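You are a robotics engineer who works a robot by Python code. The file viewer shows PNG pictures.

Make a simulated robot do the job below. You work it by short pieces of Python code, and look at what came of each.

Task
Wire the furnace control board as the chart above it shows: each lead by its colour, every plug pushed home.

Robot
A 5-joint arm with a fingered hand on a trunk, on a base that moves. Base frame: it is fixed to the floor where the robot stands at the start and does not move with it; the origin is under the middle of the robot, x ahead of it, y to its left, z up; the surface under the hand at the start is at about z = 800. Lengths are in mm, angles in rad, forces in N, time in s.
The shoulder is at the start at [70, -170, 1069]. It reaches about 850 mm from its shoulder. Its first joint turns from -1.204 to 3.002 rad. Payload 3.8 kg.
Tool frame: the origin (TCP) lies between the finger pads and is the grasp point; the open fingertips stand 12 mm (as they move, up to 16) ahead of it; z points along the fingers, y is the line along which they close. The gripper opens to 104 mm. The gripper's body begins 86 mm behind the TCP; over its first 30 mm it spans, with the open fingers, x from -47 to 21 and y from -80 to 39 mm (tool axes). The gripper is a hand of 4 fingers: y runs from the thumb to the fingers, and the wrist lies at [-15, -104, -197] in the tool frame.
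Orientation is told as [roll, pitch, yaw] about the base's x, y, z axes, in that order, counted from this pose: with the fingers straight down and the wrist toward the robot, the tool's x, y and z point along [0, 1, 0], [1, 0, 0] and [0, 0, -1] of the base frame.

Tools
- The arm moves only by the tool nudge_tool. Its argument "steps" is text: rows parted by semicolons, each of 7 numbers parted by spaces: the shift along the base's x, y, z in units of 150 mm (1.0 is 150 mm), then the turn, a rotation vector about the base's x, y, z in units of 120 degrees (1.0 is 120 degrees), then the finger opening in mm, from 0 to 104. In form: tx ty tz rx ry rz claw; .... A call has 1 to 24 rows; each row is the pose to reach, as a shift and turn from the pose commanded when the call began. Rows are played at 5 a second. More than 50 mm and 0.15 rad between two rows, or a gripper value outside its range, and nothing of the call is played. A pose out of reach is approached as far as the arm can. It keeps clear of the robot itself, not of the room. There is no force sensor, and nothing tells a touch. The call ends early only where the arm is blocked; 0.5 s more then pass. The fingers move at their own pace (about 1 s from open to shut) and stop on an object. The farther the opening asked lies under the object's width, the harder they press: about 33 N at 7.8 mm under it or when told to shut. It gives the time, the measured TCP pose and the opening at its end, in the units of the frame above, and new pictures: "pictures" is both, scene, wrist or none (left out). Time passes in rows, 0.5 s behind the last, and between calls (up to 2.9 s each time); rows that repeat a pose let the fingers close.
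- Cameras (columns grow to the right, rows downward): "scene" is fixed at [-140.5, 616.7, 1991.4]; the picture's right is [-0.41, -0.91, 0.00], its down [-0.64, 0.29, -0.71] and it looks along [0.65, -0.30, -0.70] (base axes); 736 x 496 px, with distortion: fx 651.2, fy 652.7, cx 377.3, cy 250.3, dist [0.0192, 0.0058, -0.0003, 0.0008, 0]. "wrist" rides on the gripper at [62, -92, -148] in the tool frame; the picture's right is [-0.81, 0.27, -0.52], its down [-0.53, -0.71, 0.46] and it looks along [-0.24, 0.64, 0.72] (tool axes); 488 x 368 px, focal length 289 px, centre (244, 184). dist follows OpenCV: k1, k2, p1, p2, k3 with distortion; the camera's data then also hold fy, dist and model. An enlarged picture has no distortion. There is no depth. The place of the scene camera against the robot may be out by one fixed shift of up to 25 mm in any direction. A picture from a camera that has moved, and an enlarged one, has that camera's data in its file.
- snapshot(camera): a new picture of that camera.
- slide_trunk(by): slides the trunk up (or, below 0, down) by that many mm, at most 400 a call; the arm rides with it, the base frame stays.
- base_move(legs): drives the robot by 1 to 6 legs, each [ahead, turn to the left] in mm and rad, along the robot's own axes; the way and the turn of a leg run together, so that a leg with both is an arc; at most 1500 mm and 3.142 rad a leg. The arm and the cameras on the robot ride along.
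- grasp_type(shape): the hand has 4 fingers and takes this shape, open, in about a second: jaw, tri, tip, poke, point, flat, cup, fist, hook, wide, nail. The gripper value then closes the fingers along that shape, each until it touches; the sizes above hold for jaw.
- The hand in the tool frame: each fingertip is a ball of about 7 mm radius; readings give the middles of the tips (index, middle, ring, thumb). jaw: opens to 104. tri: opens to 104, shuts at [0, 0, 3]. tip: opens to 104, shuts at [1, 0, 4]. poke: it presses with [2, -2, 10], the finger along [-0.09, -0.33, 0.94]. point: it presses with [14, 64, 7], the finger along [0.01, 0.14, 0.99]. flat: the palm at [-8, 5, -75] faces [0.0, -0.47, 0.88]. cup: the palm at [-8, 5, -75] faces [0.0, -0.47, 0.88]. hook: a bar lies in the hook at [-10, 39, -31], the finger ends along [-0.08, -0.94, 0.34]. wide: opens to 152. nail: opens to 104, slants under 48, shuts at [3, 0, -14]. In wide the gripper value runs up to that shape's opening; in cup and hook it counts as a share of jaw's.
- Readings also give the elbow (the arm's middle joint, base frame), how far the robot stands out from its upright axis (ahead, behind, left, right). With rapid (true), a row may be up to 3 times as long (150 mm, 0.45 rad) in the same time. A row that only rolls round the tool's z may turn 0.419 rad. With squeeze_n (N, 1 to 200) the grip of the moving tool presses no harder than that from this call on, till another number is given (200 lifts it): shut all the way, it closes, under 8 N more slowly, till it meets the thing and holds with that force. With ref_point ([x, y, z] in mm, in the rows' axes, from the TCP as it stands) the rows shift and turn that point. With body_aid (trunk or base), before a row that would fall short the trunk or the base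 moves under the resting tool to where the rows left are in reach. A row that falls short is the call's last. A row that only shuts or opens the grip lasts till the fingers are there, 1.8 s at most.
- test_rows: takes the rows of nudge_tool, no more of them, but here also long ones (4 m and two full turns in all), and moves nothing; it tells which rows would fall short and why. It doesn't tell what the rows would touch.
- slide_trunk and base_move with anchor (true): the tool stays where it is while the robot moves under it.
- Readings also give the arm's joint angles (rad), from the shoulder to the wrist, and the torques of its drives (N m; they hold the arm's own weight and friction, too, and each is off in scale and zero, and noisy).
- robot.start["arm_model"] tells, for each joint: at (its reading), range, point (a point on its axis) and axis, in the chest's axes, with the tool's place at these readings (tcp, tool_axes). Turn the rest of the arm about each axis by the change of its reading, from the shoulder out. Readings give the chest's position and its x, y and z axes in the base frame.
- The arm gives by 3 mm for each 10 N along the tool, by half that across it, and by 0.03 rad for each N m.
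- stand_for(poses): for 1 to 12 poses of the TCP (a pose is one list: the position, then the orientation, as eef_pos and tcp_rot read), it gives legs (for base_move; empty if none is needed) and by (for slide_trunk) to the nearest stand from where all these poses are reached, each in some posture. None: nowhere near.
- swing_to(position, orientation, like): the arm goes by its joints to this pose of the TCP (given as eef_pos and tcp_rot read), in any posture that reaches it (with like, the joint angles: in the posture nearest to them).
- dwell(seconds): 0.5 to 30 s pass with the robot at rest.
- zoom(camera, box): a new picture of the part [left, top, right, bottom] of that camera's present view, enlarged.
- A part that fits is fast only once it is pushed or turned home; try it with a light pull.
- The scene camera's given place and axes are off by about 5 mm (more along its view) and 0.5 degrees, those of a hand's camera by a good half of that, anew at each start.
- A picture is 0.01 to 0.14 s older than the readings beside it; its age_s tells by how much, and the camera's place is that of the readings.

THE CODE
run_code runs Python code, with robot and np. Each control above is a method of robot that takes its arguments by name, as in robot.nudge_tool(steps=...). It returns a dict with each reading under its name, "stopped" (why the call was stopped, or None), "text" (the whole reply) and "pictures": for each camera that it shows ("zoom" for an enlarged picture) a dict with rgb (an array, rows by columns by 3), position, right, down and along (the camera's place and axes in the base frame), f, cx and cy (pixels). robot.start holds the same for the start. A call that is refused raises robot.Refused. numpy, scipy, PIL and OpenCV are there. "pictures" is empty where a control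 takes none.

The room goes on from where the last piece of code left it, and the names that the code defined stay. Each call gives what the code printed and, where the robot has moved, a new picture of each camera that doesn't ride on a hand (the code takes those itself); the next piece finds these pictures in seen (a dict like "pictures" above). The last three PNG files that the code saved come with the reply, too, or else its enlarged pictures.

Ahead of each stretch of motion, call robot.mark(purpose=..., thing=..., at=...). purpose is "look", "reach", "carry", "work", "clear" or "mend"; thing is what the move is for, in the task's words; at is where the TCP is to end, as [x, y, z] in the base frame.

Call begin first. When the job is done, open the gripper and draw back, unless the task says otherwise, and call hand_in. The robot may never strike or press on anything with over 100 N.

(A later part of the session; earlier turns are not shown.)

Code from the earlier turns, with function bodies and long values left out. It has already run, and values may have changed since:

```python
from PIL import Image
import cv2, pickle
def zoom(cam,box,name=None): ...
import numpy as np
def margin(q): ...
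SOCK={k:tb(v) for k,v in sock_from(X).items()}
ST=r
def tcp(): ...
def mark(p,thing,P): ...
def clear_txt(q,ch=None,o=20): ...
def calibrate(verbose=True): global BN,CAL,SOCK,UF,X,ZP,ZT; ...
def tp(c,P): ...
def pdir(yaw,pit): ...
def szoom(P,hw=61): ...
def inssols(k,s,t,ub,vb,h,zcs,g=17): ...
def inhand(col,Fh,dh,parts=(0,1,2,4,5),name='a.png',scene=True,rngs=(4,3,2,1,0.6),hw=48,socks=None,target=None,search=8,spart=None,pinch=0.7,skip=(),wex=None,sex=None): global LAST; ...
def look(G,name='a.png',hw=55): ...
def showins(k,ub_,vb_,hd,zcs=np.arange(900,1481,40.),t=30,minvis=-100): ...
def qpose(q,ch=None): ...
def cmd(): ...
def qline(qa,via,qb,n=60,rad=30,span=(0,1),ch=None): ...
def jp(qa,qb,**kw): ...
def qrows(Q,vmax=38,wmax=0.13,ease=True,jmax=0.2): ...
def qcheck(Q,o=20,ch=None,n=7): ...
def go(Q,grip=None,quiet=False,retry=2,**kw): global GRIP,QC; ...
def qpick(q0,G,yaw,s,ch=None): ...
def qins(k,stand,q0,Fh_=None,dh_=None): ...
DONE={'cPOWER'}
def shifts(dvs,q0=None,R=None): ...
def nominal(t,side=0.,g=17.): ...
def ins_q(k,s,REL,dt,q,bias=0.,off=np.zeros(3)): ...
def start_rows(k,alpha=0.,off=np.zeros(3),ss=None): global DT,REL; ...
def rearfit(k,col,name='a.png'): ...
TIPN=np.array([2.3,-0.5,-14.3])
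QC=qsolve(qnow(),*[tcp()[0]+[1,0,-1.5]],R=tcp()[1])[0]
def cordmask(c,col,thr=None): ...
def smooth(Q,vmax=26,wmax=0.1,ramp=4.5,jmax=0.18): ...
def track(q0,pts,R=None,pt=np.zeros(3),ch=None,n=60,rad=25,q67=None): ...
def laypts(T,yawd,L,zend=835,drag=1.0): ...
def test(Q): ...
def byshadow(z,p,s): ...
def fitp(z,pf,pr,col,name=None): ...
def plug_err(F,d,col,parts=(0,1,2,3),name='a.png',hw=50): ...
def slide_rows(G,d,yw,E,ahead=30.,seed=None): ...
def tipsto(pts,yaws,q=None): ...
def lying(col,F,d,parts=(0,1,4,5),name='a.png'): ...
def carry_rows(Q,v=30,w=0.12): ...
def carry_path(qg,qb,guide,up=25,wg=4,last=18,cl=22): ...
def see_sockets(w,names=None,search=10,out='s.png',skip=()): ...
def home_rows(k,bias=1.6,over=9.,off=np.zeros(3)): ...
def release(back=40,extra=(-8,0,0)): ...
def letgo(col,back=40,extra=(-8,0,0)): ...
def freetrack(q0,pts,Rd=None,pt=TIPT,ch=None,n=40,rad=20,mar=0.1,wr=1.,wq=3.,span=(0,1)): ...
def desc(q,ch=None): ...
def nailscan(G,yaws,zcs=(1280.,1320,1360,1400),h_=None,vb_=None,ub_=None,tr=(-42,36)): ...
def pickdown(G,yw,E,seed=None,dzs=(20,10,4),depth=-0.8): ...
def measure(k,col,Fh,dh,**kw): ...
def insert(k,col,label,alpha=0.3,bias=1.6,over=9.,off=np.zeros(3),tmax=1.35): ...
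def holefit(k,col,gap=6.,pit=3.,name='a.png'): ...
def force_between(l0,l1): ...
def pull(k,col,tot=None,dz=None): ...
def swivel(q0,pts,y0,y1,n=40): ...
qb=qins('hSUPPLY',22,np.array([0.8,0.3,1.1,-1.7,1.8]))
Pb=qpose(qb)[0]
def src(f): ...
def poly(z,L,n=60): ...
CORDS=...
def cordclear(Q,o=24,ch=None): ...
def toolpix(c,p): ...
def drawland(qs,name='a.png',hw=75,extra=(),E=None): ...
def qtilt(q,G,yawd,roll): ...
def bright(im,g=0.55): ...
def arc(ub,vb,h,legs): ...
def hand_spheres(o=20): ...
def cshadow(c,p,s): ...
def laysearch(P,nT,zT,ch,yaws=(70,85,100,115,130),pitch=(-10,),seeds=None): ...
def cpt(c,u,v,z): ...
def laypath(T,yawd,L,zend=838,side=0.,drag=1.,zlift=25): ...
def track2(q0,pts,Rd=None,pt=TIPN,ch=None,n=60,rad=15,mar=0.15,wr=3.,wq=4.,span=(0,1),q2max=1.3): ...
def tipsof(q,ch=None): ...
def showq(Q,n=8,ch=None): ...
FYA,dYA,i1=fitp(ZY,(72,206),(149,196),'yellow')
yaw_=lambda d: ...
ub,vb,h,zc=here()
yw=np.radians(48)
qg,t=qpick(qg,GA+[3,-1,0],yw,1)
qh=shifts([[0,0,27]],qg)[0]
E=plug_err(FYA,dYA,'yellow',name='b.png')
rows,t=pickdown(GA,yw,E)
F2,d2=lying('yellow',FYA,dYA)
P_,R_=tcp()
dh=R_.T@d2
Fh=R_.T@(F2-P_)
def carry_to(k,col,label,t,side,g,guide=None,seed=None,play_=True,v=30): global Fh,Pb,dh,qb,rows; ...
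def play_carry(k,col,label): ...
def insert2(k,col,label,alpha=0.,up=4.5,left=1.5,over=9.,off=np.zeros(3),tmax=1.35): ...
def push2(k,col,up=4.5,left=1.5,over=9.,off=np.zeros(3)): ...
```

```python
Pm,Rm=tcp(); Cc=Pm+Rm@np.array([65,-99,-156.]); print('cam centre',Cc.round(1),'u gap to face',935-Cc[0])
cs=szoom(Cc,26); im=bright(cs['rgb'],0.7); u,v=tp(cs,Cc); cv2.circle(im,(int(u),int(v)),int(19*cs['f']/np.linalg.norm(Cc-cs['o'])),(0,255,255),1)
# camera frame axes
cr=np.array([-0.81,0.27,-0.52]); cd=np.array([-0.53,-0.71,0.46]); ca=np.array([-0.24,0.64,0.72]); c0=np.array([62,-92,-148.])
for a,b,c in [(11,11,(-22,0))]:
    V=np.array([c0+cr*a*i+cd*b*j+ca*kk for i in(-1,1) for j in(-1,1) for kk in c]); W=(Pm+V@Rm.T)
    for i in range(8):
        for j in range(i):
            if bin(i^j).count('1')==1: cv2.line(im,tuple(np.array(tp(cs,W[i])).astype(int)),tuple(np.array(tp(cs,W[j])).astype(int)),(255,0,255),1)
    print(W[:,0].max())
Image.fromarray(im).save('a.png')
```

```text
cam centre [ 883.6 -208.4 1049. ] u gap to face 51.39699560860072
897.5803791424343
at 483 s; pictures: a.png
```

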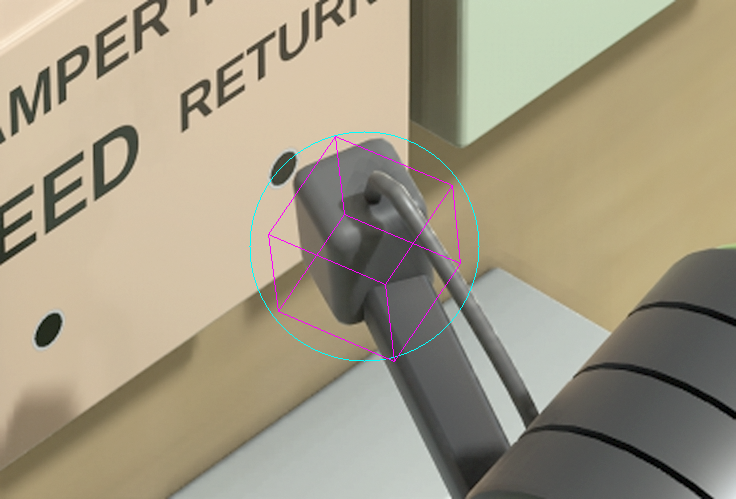

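```python
def insert2(k,col,label,alpha=0.,up=4.5,left=1.5,over=9.,off=np.zeros(3),tmax=1.35,cmin=1):
    s0=(SOCK[k]-LAST['F'])@BN
    for al in np.arange(alpha,1.01,0.1):
        import io,contextlib
        with contextlib.redirect_stdout(io.StringIO()): rows=start_rows(k,al,off=off,ss=[x for x in (30,22,17,13.5,11) if x<s0-2]+[8.8,6.5,4.6])
        qf=ins_q(k,0,REL,DT,rows[-1]); cl_=clear_txt(qf,o=13)
        if min(v[0] for v in cl_.values())>=cmin: break
    else: print('too near',cl_); return False
    print('alpha %.1f'%al,cl_,cordclear(qf,13),'margin',margin(np.array(rows+[qf])).min().round(2))
    mark('work',f'push {col} plug home in {label}',qpose(rows[-1])[0]+BN*4.6)
    if not go(rows,0,squeeze_n=14): return False
    tq=ST['joint torques'][5]; print('torque at start',tq); look(SOCK[k]-BN*8,hw=45,name='c.png')
    if tq>tmax: print('LOAD at start'); return False
    return push2(k,col,up,left,over,off)
g=insert2('cLIMIT','yellow','CONTROL LIMIT',alpha=0.5)
```

```text
alpha 0.6 {'table': (47, 2), 'strip': (8, 1), 'dev': (1, 12), 'back': (43, 12), 'wall': (66, 12)} {'white': (111, 0), 'orange': (182, 0), 'green': (240, 0)} margin 0.29
t 484.5 tcp [ 915.9 -224.2  850.1] open 3.0 q [ 0.71  0.32  0.74 -1.14  1.97] meas-cmd [-2.4  1.5 -1.9] [ 0. -1.  3.] dq 0.021
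torque at start 0.74
t 486.1 tcp [ 925.5 -222.5  851.9] open 1.7 q [ 0.79  0.32  0.6  -1.09  1.96] meas-cmd [-6.4  1.1 -5.4] [-0.  5. -7.] dq 0.02
torque 3.23
cLIMIT front face - socket [ 0.14 -0.05  0.02] n 25
at 486 s; pictures: scene, c.png, b.png, a.png
```

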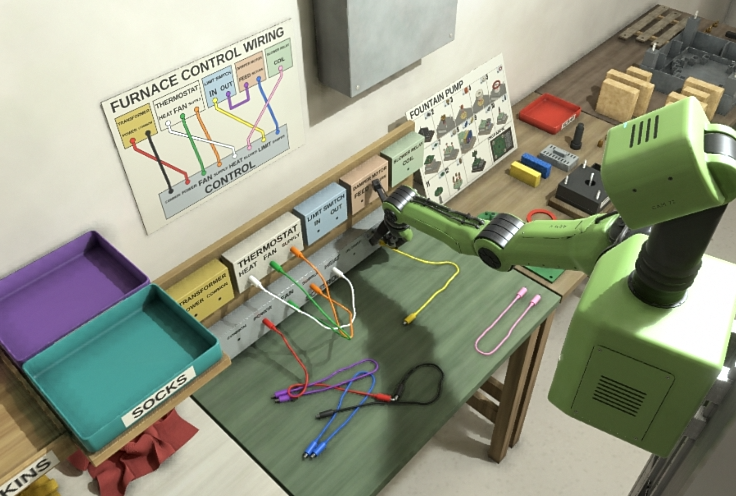

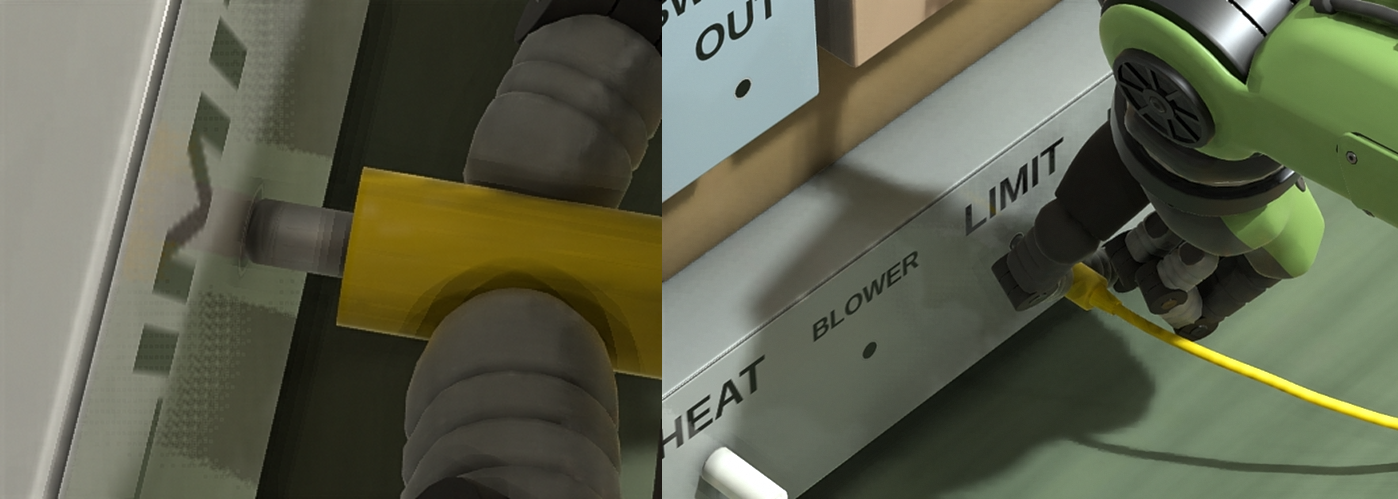

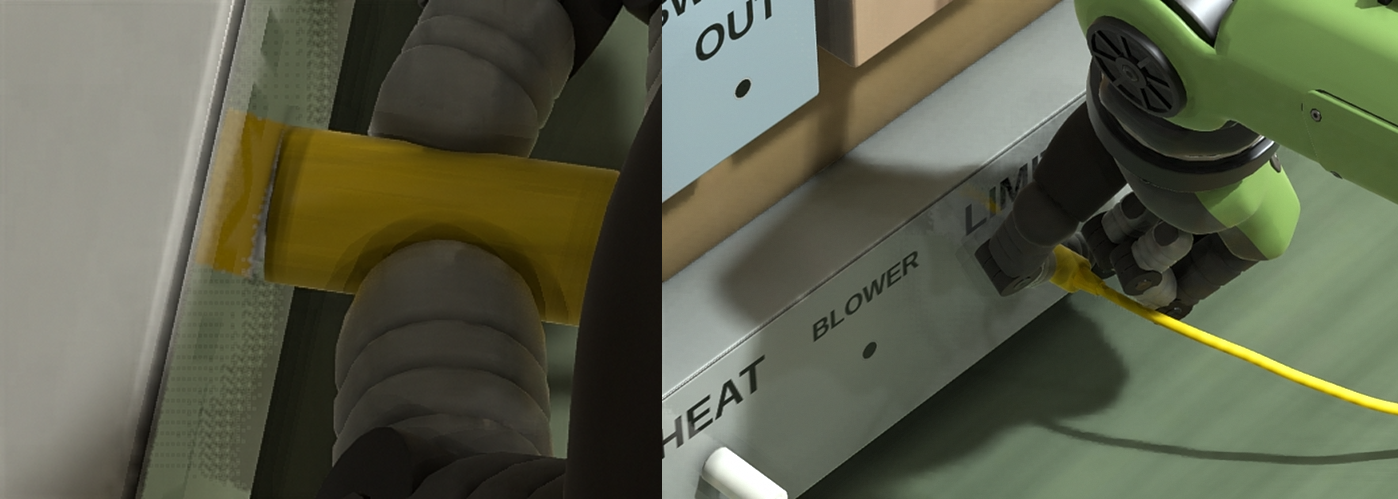

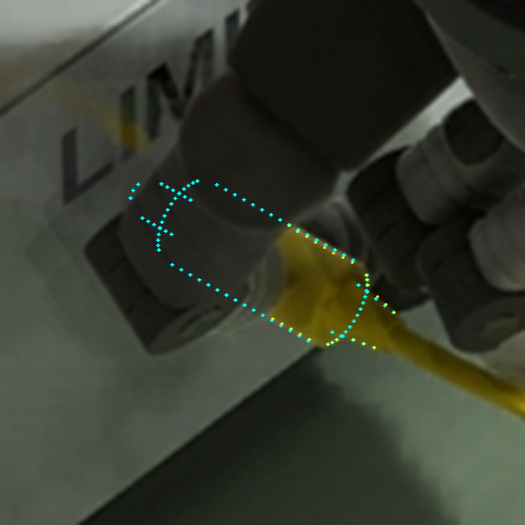

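```python
g=pull('cLIMIT','yellow'); look(SOCK['cLIMIT']-BN*8,hw=45,name='c.png')
if g>-1.0 and ST['joint torques'][5]<-0.4:
    DONE.add('cLIMIT'); letgo('yellow',40,(-12,0,0)); rearfit('cLIMIT','yellow','b.png')
    ZY=zoom('scene',[380,240,500,335]); Image.fromarray(bright(ZY['rgb'],0.8)).save('a.png')
```

```text
t 487.3 tcp [ 922.6 -222.   851.6] open 2.0 q [ 0.74  0.32  0.69 -1.12  1.98] meas-cmd [ 1.   0.8 -0.8] [ 5. -2. -4.] dq 0.009
wrist torque 0.15
cLIMIT front face - socket [ 0.64  0.31 -0.25] n 24
at 487 s; pictures: scene, a.png, c.png
```

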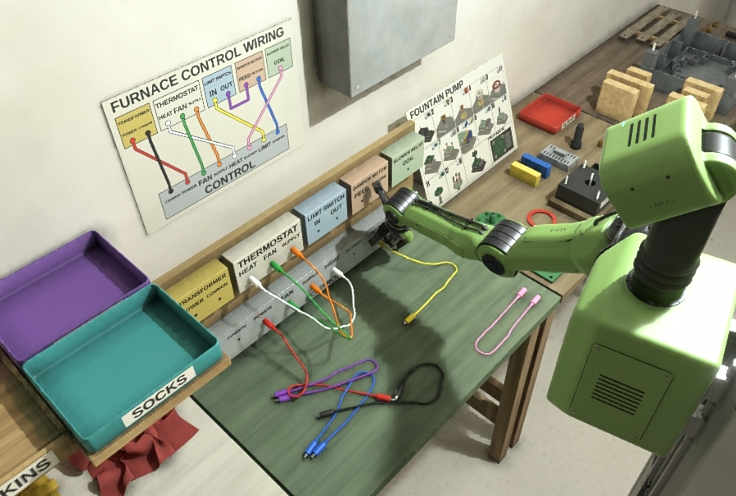

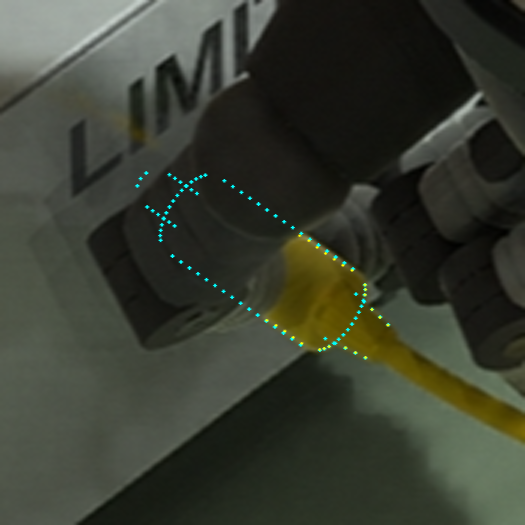

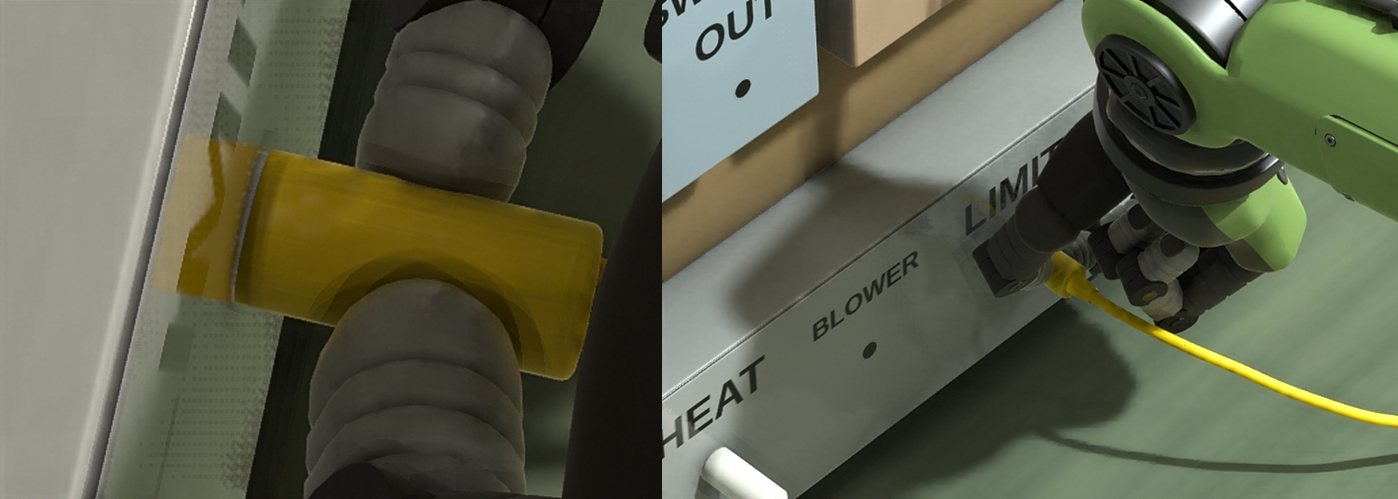

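```python
DONE.add('cLIMIT'); letgo('yellow',40,(-12,0,0)); rearfit('cLIMIT','yellow','b.png')
ZY=zoom('scene',[380,240,500,335]); Image.fromarray(bright(ZY['rgb'],0.8)).save('a.png')
```

```text
{'table': (78, 2), 'strip': (40, 1), 'dev': (33, 12), 'back': (75, 12)} 0.31
t 489.4 tcp [ 889.6 -237.8  884.2] open 24.2 q [ 0.57  0.36  1.08 -1.36  2.01] meas-cmd [-1.   0.6  0.2] [ 3. -5. -3.] dq 0.011
cLIMIT front face - socket [ 0.86  0.17 -0.16] n 44
at 489 s; pictures: scene, b.png, a.png
```

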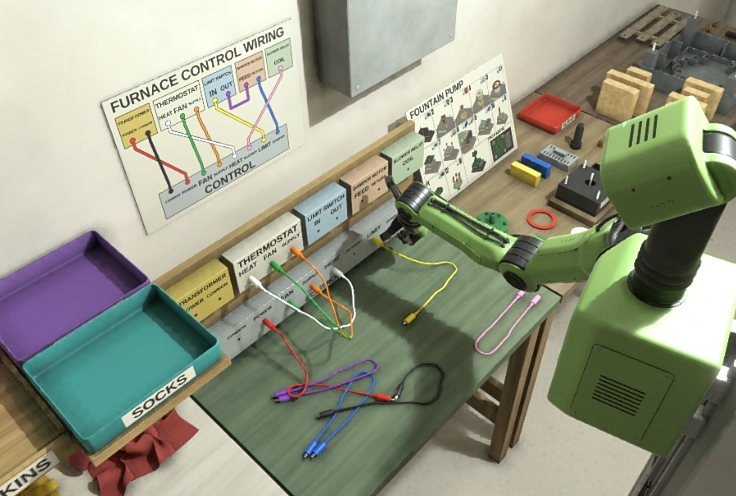

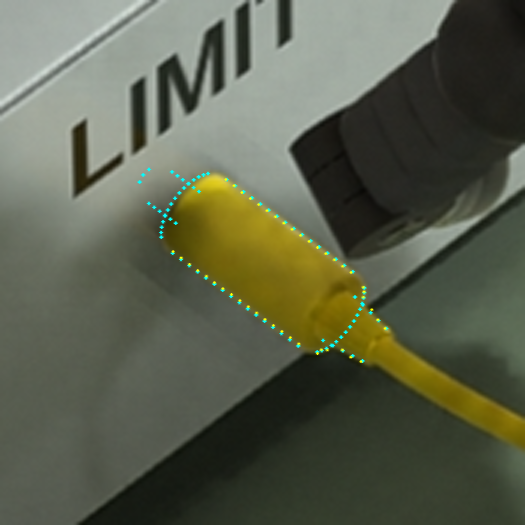

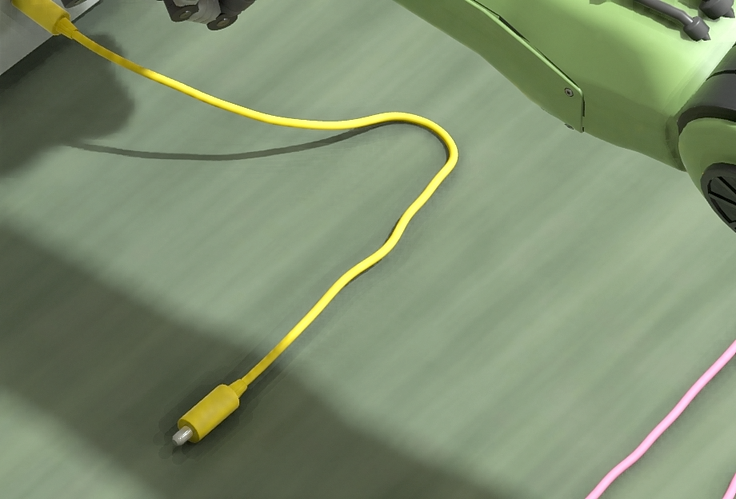

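```python
FYB,dYB,i2=fitp(ZY,(187,431),(230,393),'yellow','a.png'); GB=FYB-17*dYB; GB[2]=806.
y0=yaw_(dYB); nailscan(GB,[y0,y0-6,y0-20,65,58],zcs=(zc,),tr=(-42,42))
CORDS['yellowA']=poly(ZY,[(15,3,865),(70,32,865),(150,73,855),(230,107,840),(310,125,822),(390,118,805),(440,130,803)],30)
for t_ in (12,20,28): showins('IN',ub,vb,np.degrees(h),zcs=np.array([zc]),t=t_)
```

```text
F [ 728.574 -114.748  807.577] yaw,pitch [89.9 -0.2] [] sd [0.15 0.13 0.17] [0.4 0.5] n [36] rms 0.55
  yaw89.85753843151674: z1330/t-2a/m0.4/[ 0.   0.2  1.6 -1.   0.3]
  yaw83.85753843151674: z1330/t2a/m0.4/[ 0.   0.2  1.6 -1.   0.4]
  yaw69.85753843151674: z1330/t13a/m0.4/[-0.   0.2  1.6 -1.   0.7]
  yaw65: z1330/t19a/m0.4/[-0.   0.2  1.6 -0.9  0.9]
  yaw58: z1330/t29a/m0.4/[-0.1  0.2  1.6 -0.8  1.1]
   zc 1330 roll 36 br 0 mar 0.26 [ 0.98  0.1   0.87 -1.7   1.85] vis [-3, 5, 7] {'dev': 11}
   zc 1330 roll 38 br 0 mar 0.27 [ 0.87  0.1   1.06 -1.66  1.95] vis [-4, 3, 7] {'dev': 12}
   zc 1330 roll 40 br 0 mar 0.27 [ 0.79  0.1   1.2  -1.61  2.06] vis [-4, 2, 7] {'dev': 12}
at 489 s; pictures: a.png
```

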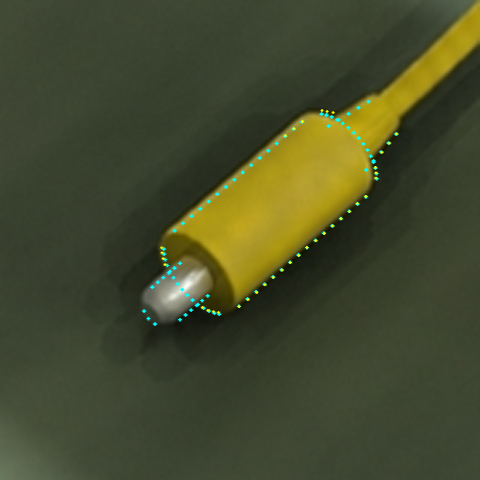

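```python
def reach_plug(F,d,col,yawd,seed,guide=None,op=24,E0=(3,-1),dz=27,play_=True,g=17):
    global qg,qh,rows,GG,yw
    GG=F-g*d; GG[2]=806.; yw=np.radians(yawd); qg,t=qpick(np.array(seed,float),GG+[E0[0],E0[1],0],yw,1); qh=shifts([[0,0,dz]],qg)[0]; qh2=shifts([[0,0,28]],qh)[0]
    Q=np.vstack([jp(QC,qh2,guide=guide,wg=2,o=op,cl=28),qline(qh2,[],qh,n=6)]); qcheck(Q,o=op); print('t %.1f'%t,cordclear(Q[::2],op),'down',cordclear(qg,op))
    rows=qrows(Q,36,0.135); r=test(rows[:24]); print(len(rows),r)
    if play_ and not r[0]: return play_reach(F,d,col,op)
def play_reach(F,d,col,op=24):
    global rows,E
    mark('reach',f'{col} plug',qpose(qg)[0])
    if go(rows,op):
        E=plug_err(F,d,col,name='b.png'); rows,t=pickdown(GG,yw,E); drawland([rows[-1]],E=E); return True
reach_plug(FYB,dYB,'yellow',84,[0,0.2,1.6,-1,0.4],guide=[np.array([820,-200,905.])],play_=False)
```

```text
margins [1.2  0.4  0.75 0.58 1.  ] clear {'table': (25, 1), 'strip': (40, 1), 'dev': (33, 12), 'back': (75, 12)} path [(890, -238, 884), (861, -222, 891), (831, -204, 894), (803, -186, 888), (776, -167, 875), (751, -149, 859), (731, -134, 818)]
t 1.7 {'white': (88, 82), 'orange': (117, 81), 'green': (165, 82), 'yellowA': (32, 0)} down {'white': (90, 0), 'orange': (121, 0), 'green': (153, 0), 'yellowA': (102, 0)}
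16 ([], 'every row is in reach')
at 489 s; pictures: scene
```

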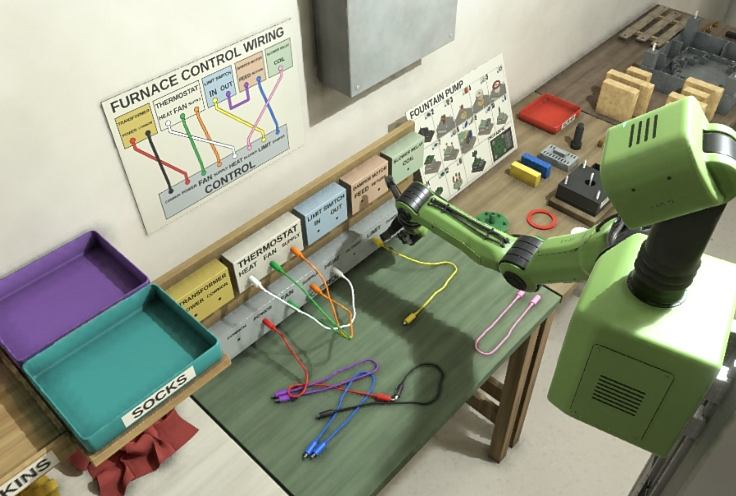

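```python
play_reach(FYB,dYB,'yellow')
```

```text
t 493.1 tcp [ 728.7 -132.4  820. ] open 24.2 q [ 0.04  0.22  1.68 -1.11  0.42] meas-cmd [-3.1  2.2  1.4] [ 3.  4. -1.] dq 0.007
F [ 727.643 -115.065  807.655] yaw,pitch [90.6  0.1] [] sd [0.11 0.08 0.17] [0.4 0.6] n [37] rms 0.94
reading error [ 0.7  0.3 -0. ] true-cmd [-2.4  2.6  1.4]
pick t 1.6
at 493 s; pictures: scene, b.png, a.png
```

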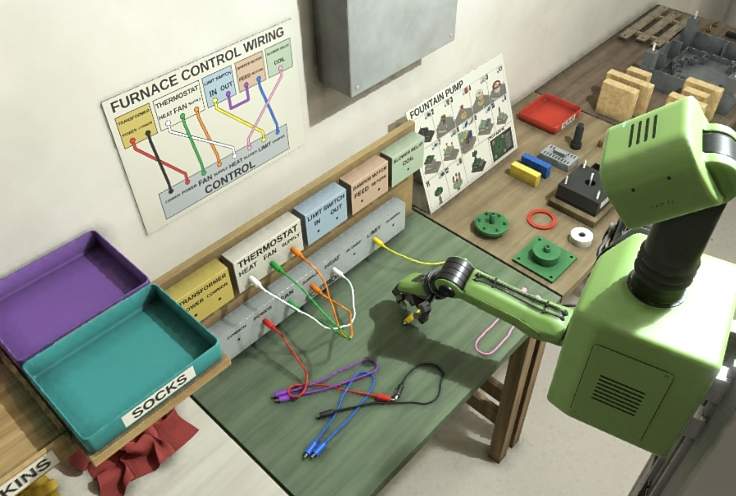

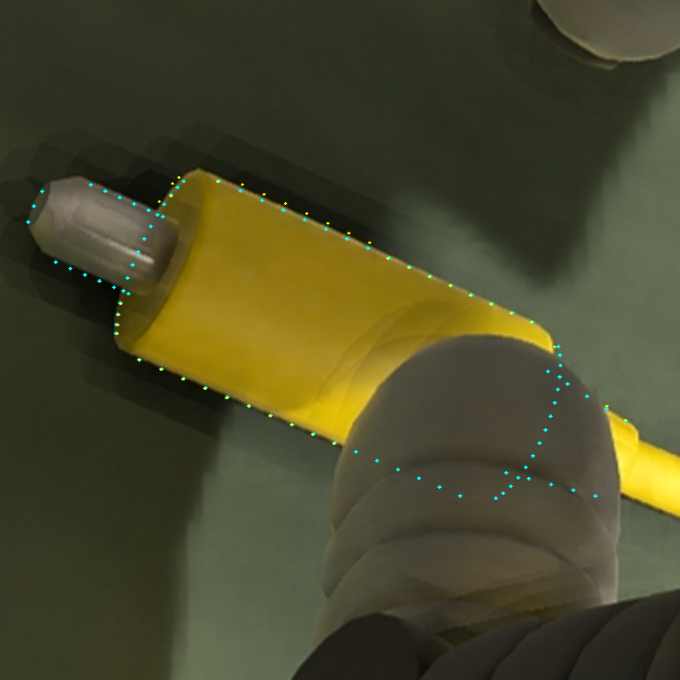

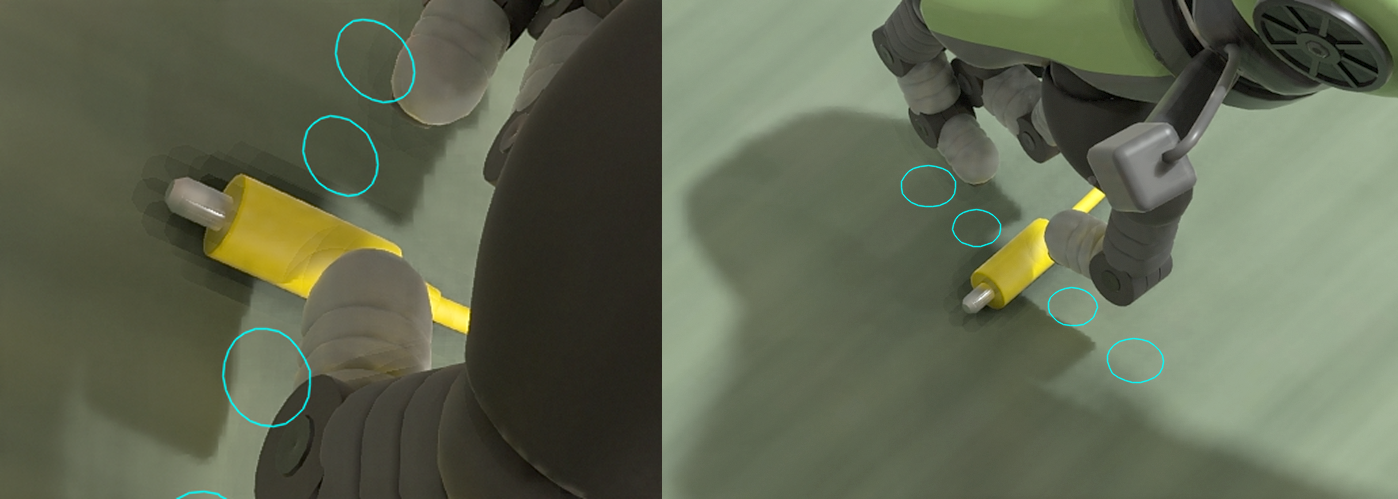

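```python
def inhand_lying(col,F,d):
    global dh,Fh
    F2,d2=lying(col,F,d); P_,R_=tcp(); dh=R_.T@d2; Fh=R_.T@(F2-P_); out=(np.degrees(np.arctan2(dh[2],dh[0])).round(1),np.degrees(np.arcsin(dh[1])).round(1),((TIPN-Fh)@dh).round(1)); print('t,side,grip',out); return out
def pick_swivel(col,y1,dxy=(0,0),z=806.2,sq=3):
    go(rows,24,quiet=True); go([QC]*4,0,squeeze_n=sq)
    P0=tipsof(QC); Q,t=swivel(QC,[P0,np.r_[P0[:2]+np.array(dxy)*0.15,z],np.r_[P0[:2]+dxy,z]],np.degrees(yw),y1); r=qrows(Q,20,0.11); print(len(r),test(r))
    mark('carry',f'{col} plug',qpose(r[-1])[0]); go(r,0,squeeze_n=sq)
    d=pdir(np.radians(y1+6),0); P=tcp()[0]+tcp()[1]@TIPN; return inhand_lying(col,np.r_[(P+17*d)[:2],807.6],d)
res_=pick_swivel('yellow',59,(8,12))
```

```text
t 495.7 tcp [ 732.  -132.7  792.5] open 11.2 q [ 0.05  0.21  1.58 -1.02  0.41] meas-cmd [0.8 3.5 1.7] [ 6. -2. -3.] dq 0.005
swivel ends at t 28.1 margin 0.39
8 ([], 'every row is in reach')
t 497.8 tcp [ 738.5 -116.7  793.6] open 9.8 q [-0.04  0.22  1.58 -0.77  1.04] meas-cmd [-3.3  1.9  1.1] [ 2. -0.  4.] dq 0.007
F [ 744.67 -105.64  807.82] yaw,pitch [64.4  0.6] scene off [-0.52  0.19] sd [0.1  0.08 0.17] [0.4 0.5] n [43, 38] rms 1.12
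in tool [17.9 -0.3 -6.5]
t,side,grip (np.float64(27.6), np.float64(-5.1), np.float64(-17.3))
at 498 s; pictures: scene, a.png
```

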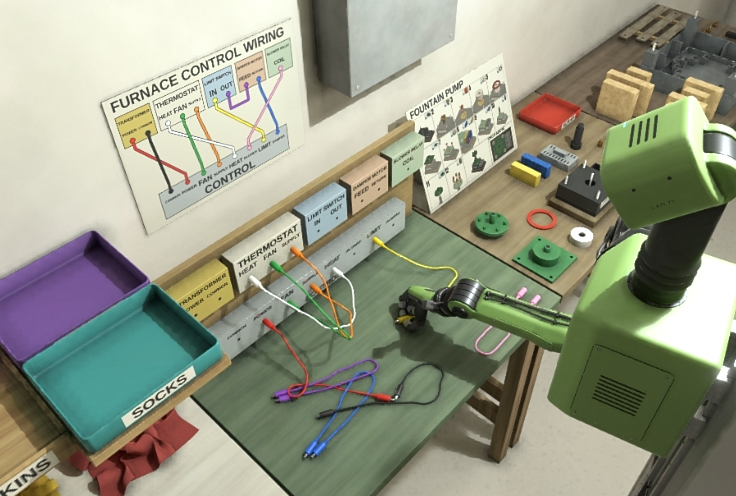

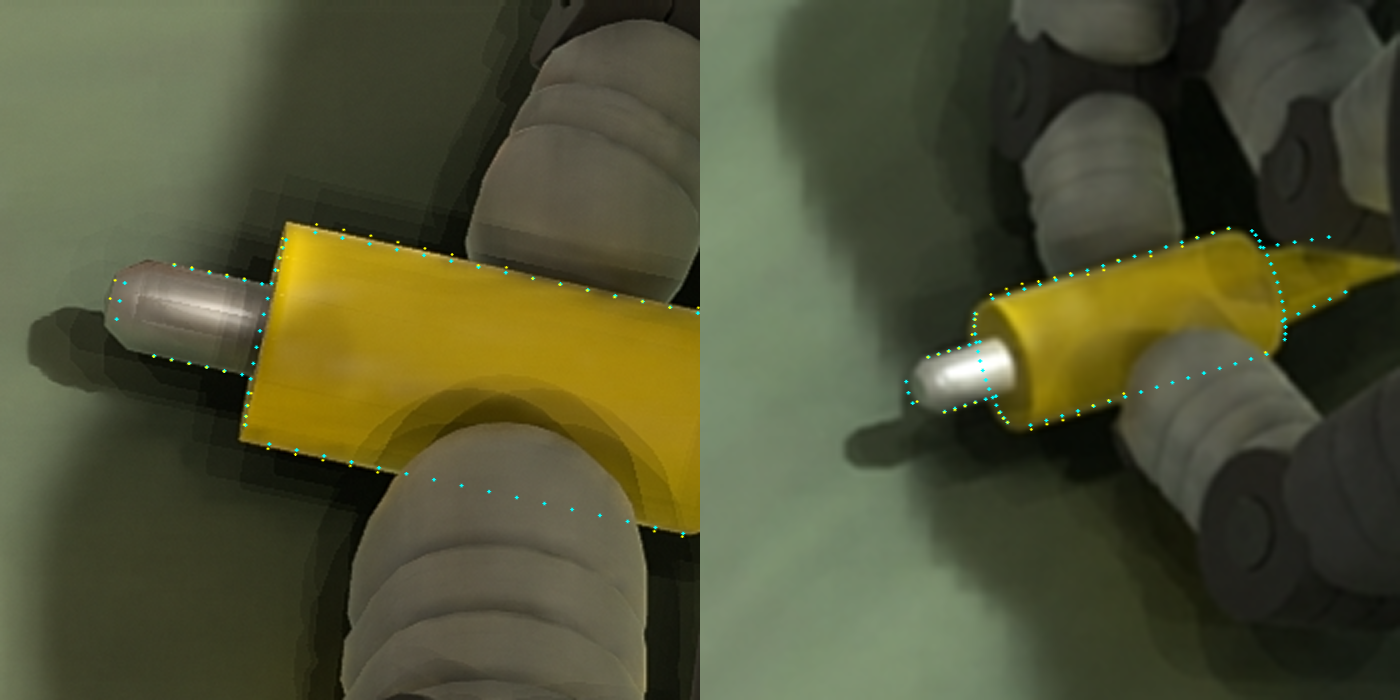

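```python
del CORDS['yellowA']
r=carry_to('IN','yellow','LIMIT SWITCH IN',23,-5,17.5,guide=[np.array([770,-105,910.]),np.array([835,-68,990.])])
```

```text
margins [1.11 0.27 0.71 0.19 0.94] clear {'table': (-1, 0), 'dev': (31, 1), 'back': (73, 1), 'wall': (74, 12)} path [(741, -118, 792), (750, -114, 846), (767, -106, 891), (789, -93, 931), (818, -77, 967), (851, -58, 993), (898, -41, 1004)]
[ 899.  -41. 1004.] xaz -18 t 15 ytilt -39 q [ 0.81  0.1   1.19 -1.75  2.06] {'white': (94, 25), 'orange': (56, 87), 'green': (106, 84)} flush {'white': (125, 0), 'orange': (54, 0), 'green': (108, 0)}
15 ([], 'every row is in reach')
t 501.5 tcp [ 897.6  -40.5 1006.6] open 8.0 q [ 0.81  0.1   1.2  -1.76  2.06] meas-cmd [-1.2  0.9  2.5] [ 0. -2.  1.] dq 0.011
IN off mm [ 1.77 -1.46] score 0.26 dist 175
OUT off mm [ 1.71 -1.32] score 0.65 dist 177
pose fix [1.23 1.77 0.34] [-0.1 -0.   0.4] rms 0.7 ['IN', 'OUT']
F [ 910.31  -45.44 1026.35] yaw,pitch [ 7.7 25.8] scene off [ 0.09 -0.09] sd [0.07 0.07 0.38] [0.2 0.5] n [21, 27] rms 1.16
in hand [ 17.49  -7.88 -13.6 ] t 5.9 side -26.0 grip at -15.6 axis-tips [ 0.1  0.2 -0.4]
pin tip - socket [-17.15   2.46  15.53]  front face - socket [-25.09   1.39  11.66]
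at 501 s; pictures: scene, s.png, a.png
```

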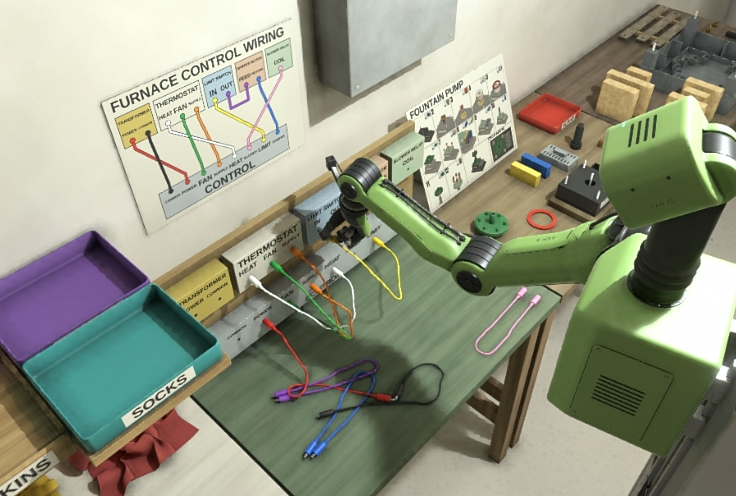

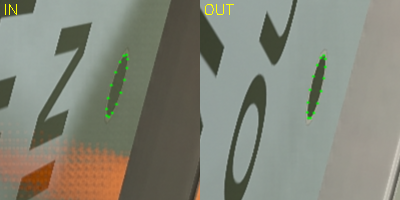

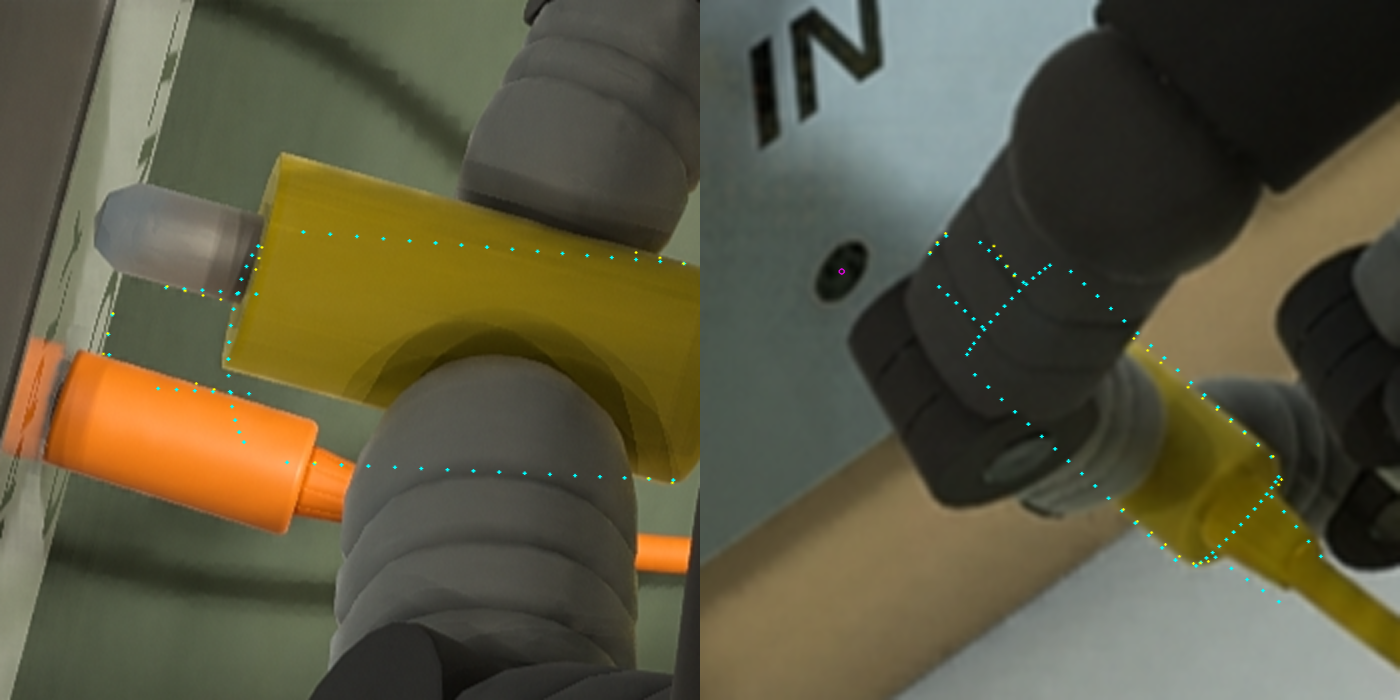

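```python
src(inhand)
Fh,dh=nominal(14,-5,17.5); r=measure('IN','yellow',Fh,dh)
```

```text
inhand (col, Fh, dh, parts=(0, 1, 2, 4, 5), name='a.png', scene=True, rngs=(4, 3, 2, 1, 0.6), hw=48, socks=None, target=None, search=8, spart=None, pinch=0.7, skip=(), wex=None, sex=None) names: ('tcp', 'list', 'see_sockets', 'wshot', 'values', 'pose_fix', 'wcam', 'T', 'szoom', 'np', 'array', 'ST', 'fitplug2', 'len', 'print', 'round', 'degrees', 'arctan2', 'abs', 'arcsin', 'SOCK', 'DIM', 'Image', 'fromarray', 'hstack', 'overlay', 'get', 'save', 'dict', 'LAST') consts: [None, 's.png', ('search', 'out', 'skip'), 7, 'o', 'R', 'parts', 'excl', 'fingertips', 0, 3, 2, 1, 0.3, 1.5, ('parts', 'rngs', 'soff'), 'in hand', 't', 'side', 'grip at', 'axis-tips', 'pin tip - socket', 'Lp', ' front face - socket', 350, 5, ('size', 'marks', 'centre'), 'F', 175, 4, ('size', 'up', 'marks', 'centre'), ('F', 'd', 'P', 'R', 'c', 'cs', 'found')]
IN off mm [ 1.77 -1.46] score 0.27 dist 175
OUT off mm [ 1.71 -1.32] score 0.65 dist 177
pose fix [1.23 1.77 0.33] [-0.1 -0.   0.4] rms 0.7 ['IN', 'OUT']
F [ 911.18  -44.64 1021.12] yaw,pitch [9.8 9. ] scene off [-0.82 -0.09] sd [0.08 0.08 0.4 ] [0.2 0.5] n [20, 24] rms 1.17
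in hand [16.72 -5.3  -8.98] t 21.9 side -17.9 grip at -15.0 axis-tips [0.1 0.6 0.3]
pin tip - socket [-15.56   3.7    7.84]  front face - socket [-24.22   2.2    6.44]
at 501 s; pictures: s.png, a.png
```

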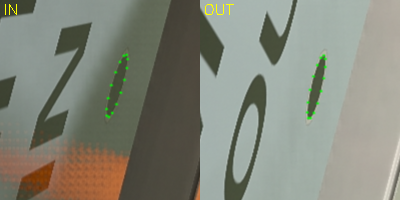

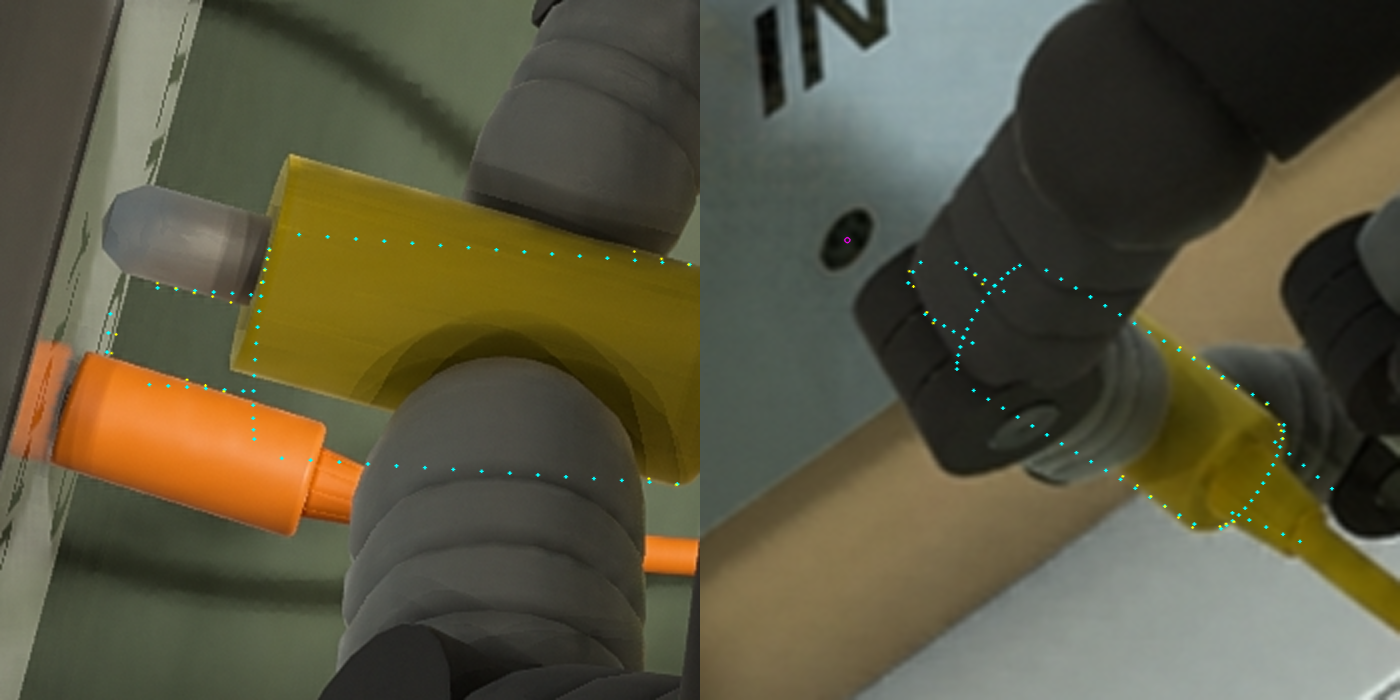

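```python
def nom2(t,side,g):
    Fh,dh=nominal(t,side,g); ft=np.array(ST['fingertips']); m=(ft[0]+ft[3])/2; return Fh+np.array([0,m[1]+2.0+2.3,0]),dh
def measure2(k,col,t,side=-5,g=17.5):
    best=None
    for dt_,dy in ((0,0),(-6,0),(0,-2)):
        F0,d0=nom2(t+dt_,side,g); buf=io.StringIO()
        with contextlib.redirect_stdout(buf): r=measure(k,col,F0+[0,dy,0],d0)
        n=len(LAST['c']['e'])+0.5*len(LAST['cs']['e'])
        if best is None or n>best[0]+2: best=(n,buf.getvalue(),dict(LAST),Image.open('a.png').copy(),r)
        if len(LAST['c']['e'])>=47: break
    print(best[1]); LAST.update(best[2]); best[3].save('a.png'); return best[4]
import io,contextlib
print(np.round(ST['fingertips'],1)[[0,3]]); r=measure2('IN','yellow',23)
```

```text
[[  4.3  10.2 -13.3]
 [  2.5 -12.7 -15.9]]
IN off mm [ 1.77 -1.46] score 0.27 dist 175
OUT off mm [ 1.71 -1.32] score 0.65 dist 177
pose fix [1.23 1.77 0.33] [-0.1 -0.   0.4] rms 0.7 ['IN', 'OUT']
F [ 912.83  -48.72 1017.5 ] yaw,pitch [-0.2  2.2] scene off [-0.49 -0.28] sd [0.06 0.06 0.45] [0.2 1.1] n [53, 21] rms 0.93
in hand [18.55  0.01 -7.94] t 21.0 side -5.9 grip at -16.3 axis-tips [-0.   2.9  0.9]
pin tip - socket [-13.67  -1.92   3.15]  front face - socket [-22.56  -1.89   2.81]
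at 501 s; pictures: s.png, a.png
```

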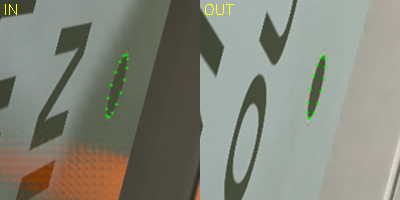

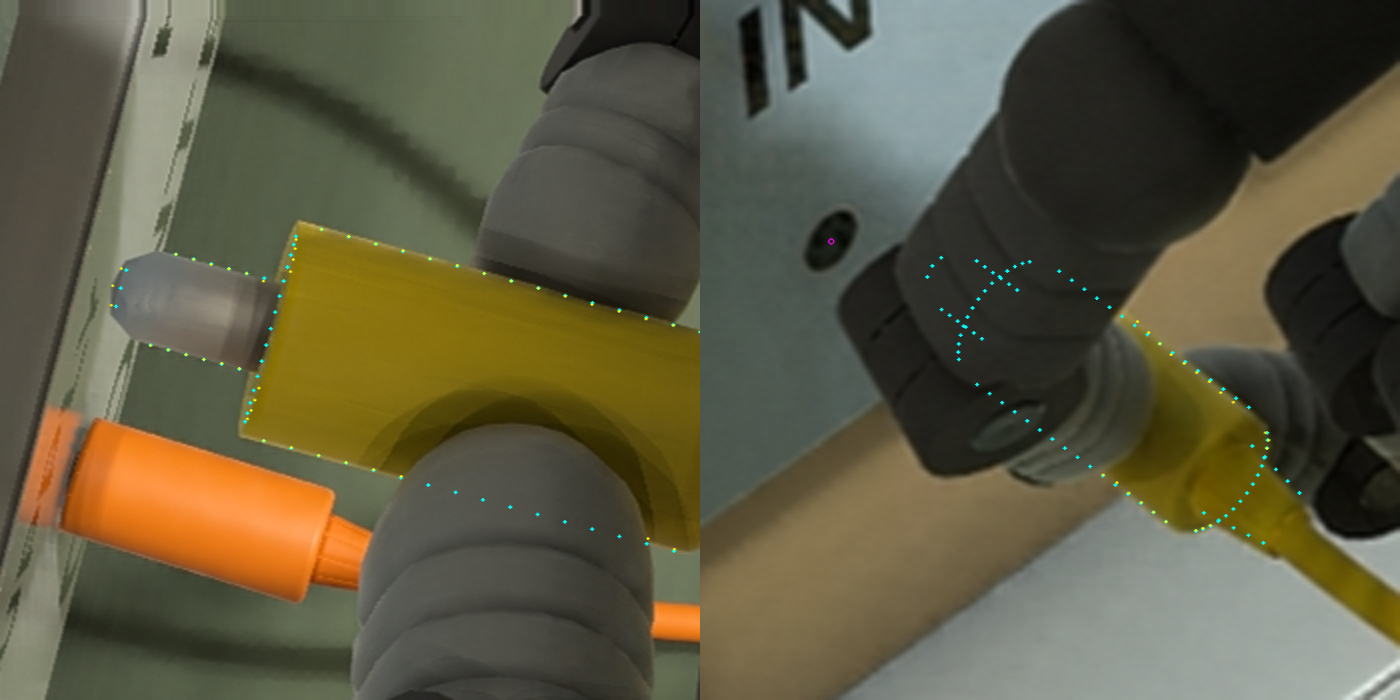

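```python
g=insert('IN','yellow','LIMIT SWITCH IN',alpha=0.2,bias=1.0,over=8.); print(g)
```

```text
at flush {'strip': (75, 2), 'dev': (8, 1), 'back': (50, 1), 'wall': (46, 12)} margin 0.26
t 503.2 tcp [ 912.5  -37.7 1002.2] open 6.7 q [ 0.88  0.1   1.04 -1.7   2.04] meas-cmd [-3.7  2.   0.5] [ 2. -2.  1.] dq 0.02
torque at start 1.19
t 504.9 tcp [ 919.8  -40.9 1000.8] open 7.0 q [ 0.92  0.1   0.96 -1.66  2.04] meas-cmd [-9.1 -0.7 -1.9] [-1. -2. -3.] dq 0.039
torque 3.73
IN front face - socket [-5.1  -0.36  0.23] n 30
-5.106374662277904
at 505 s; pictures: scene, c.png, b.png, a.png
```

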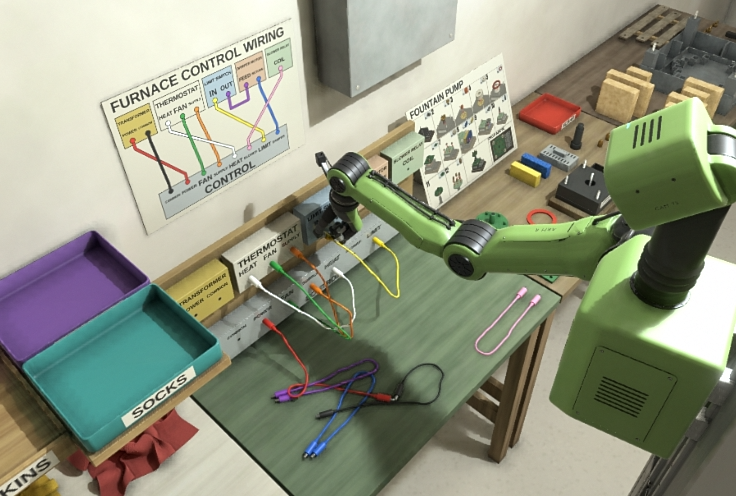

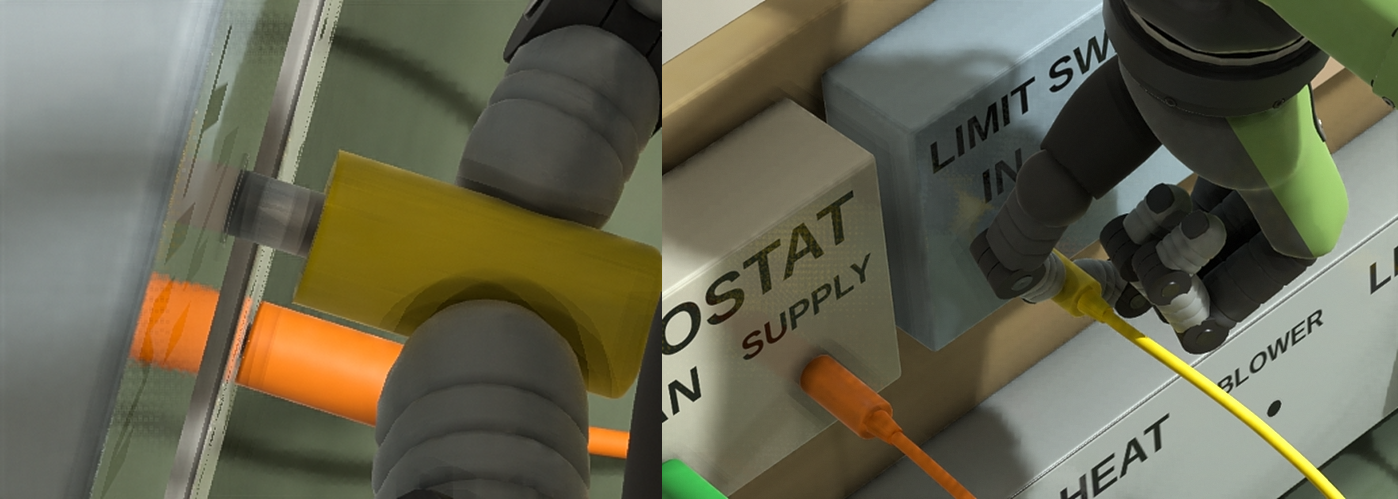

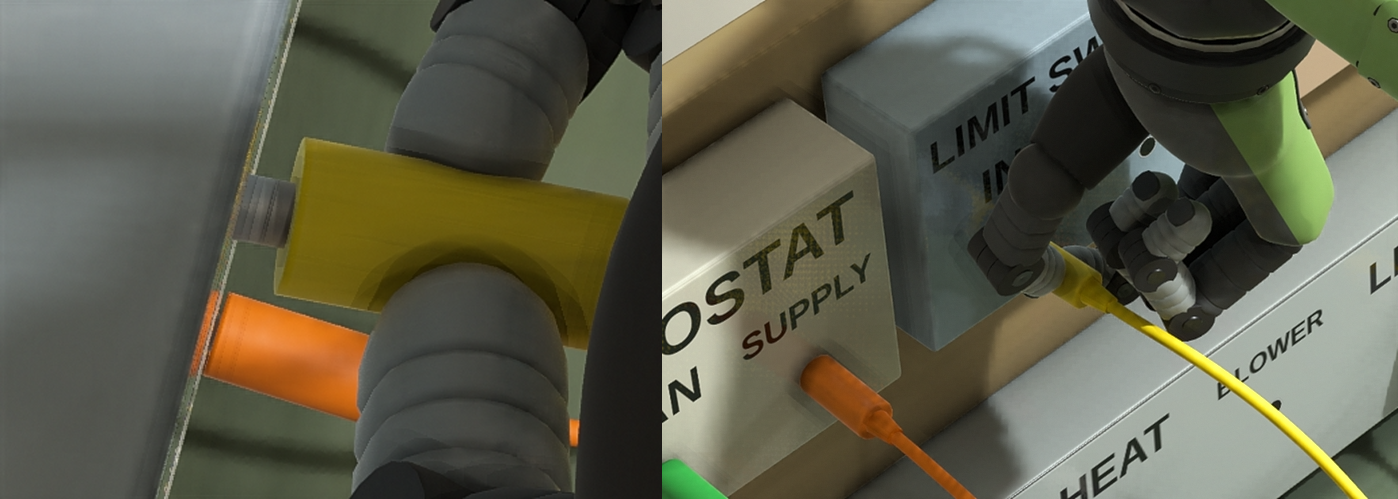

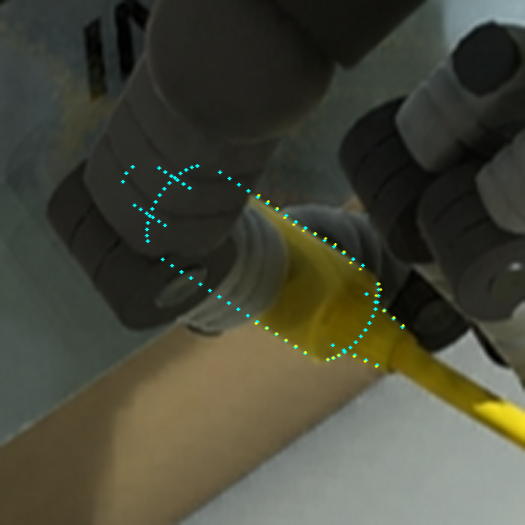

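```python
r=holefit('IN','yellow',5.,4.)
```

```text
gap 3.4 yaw 3.8 pitch 4.7 wrist shift [-1.3 -1.6  0.1] n 37 29
at 505 s; pictures: a.png
```

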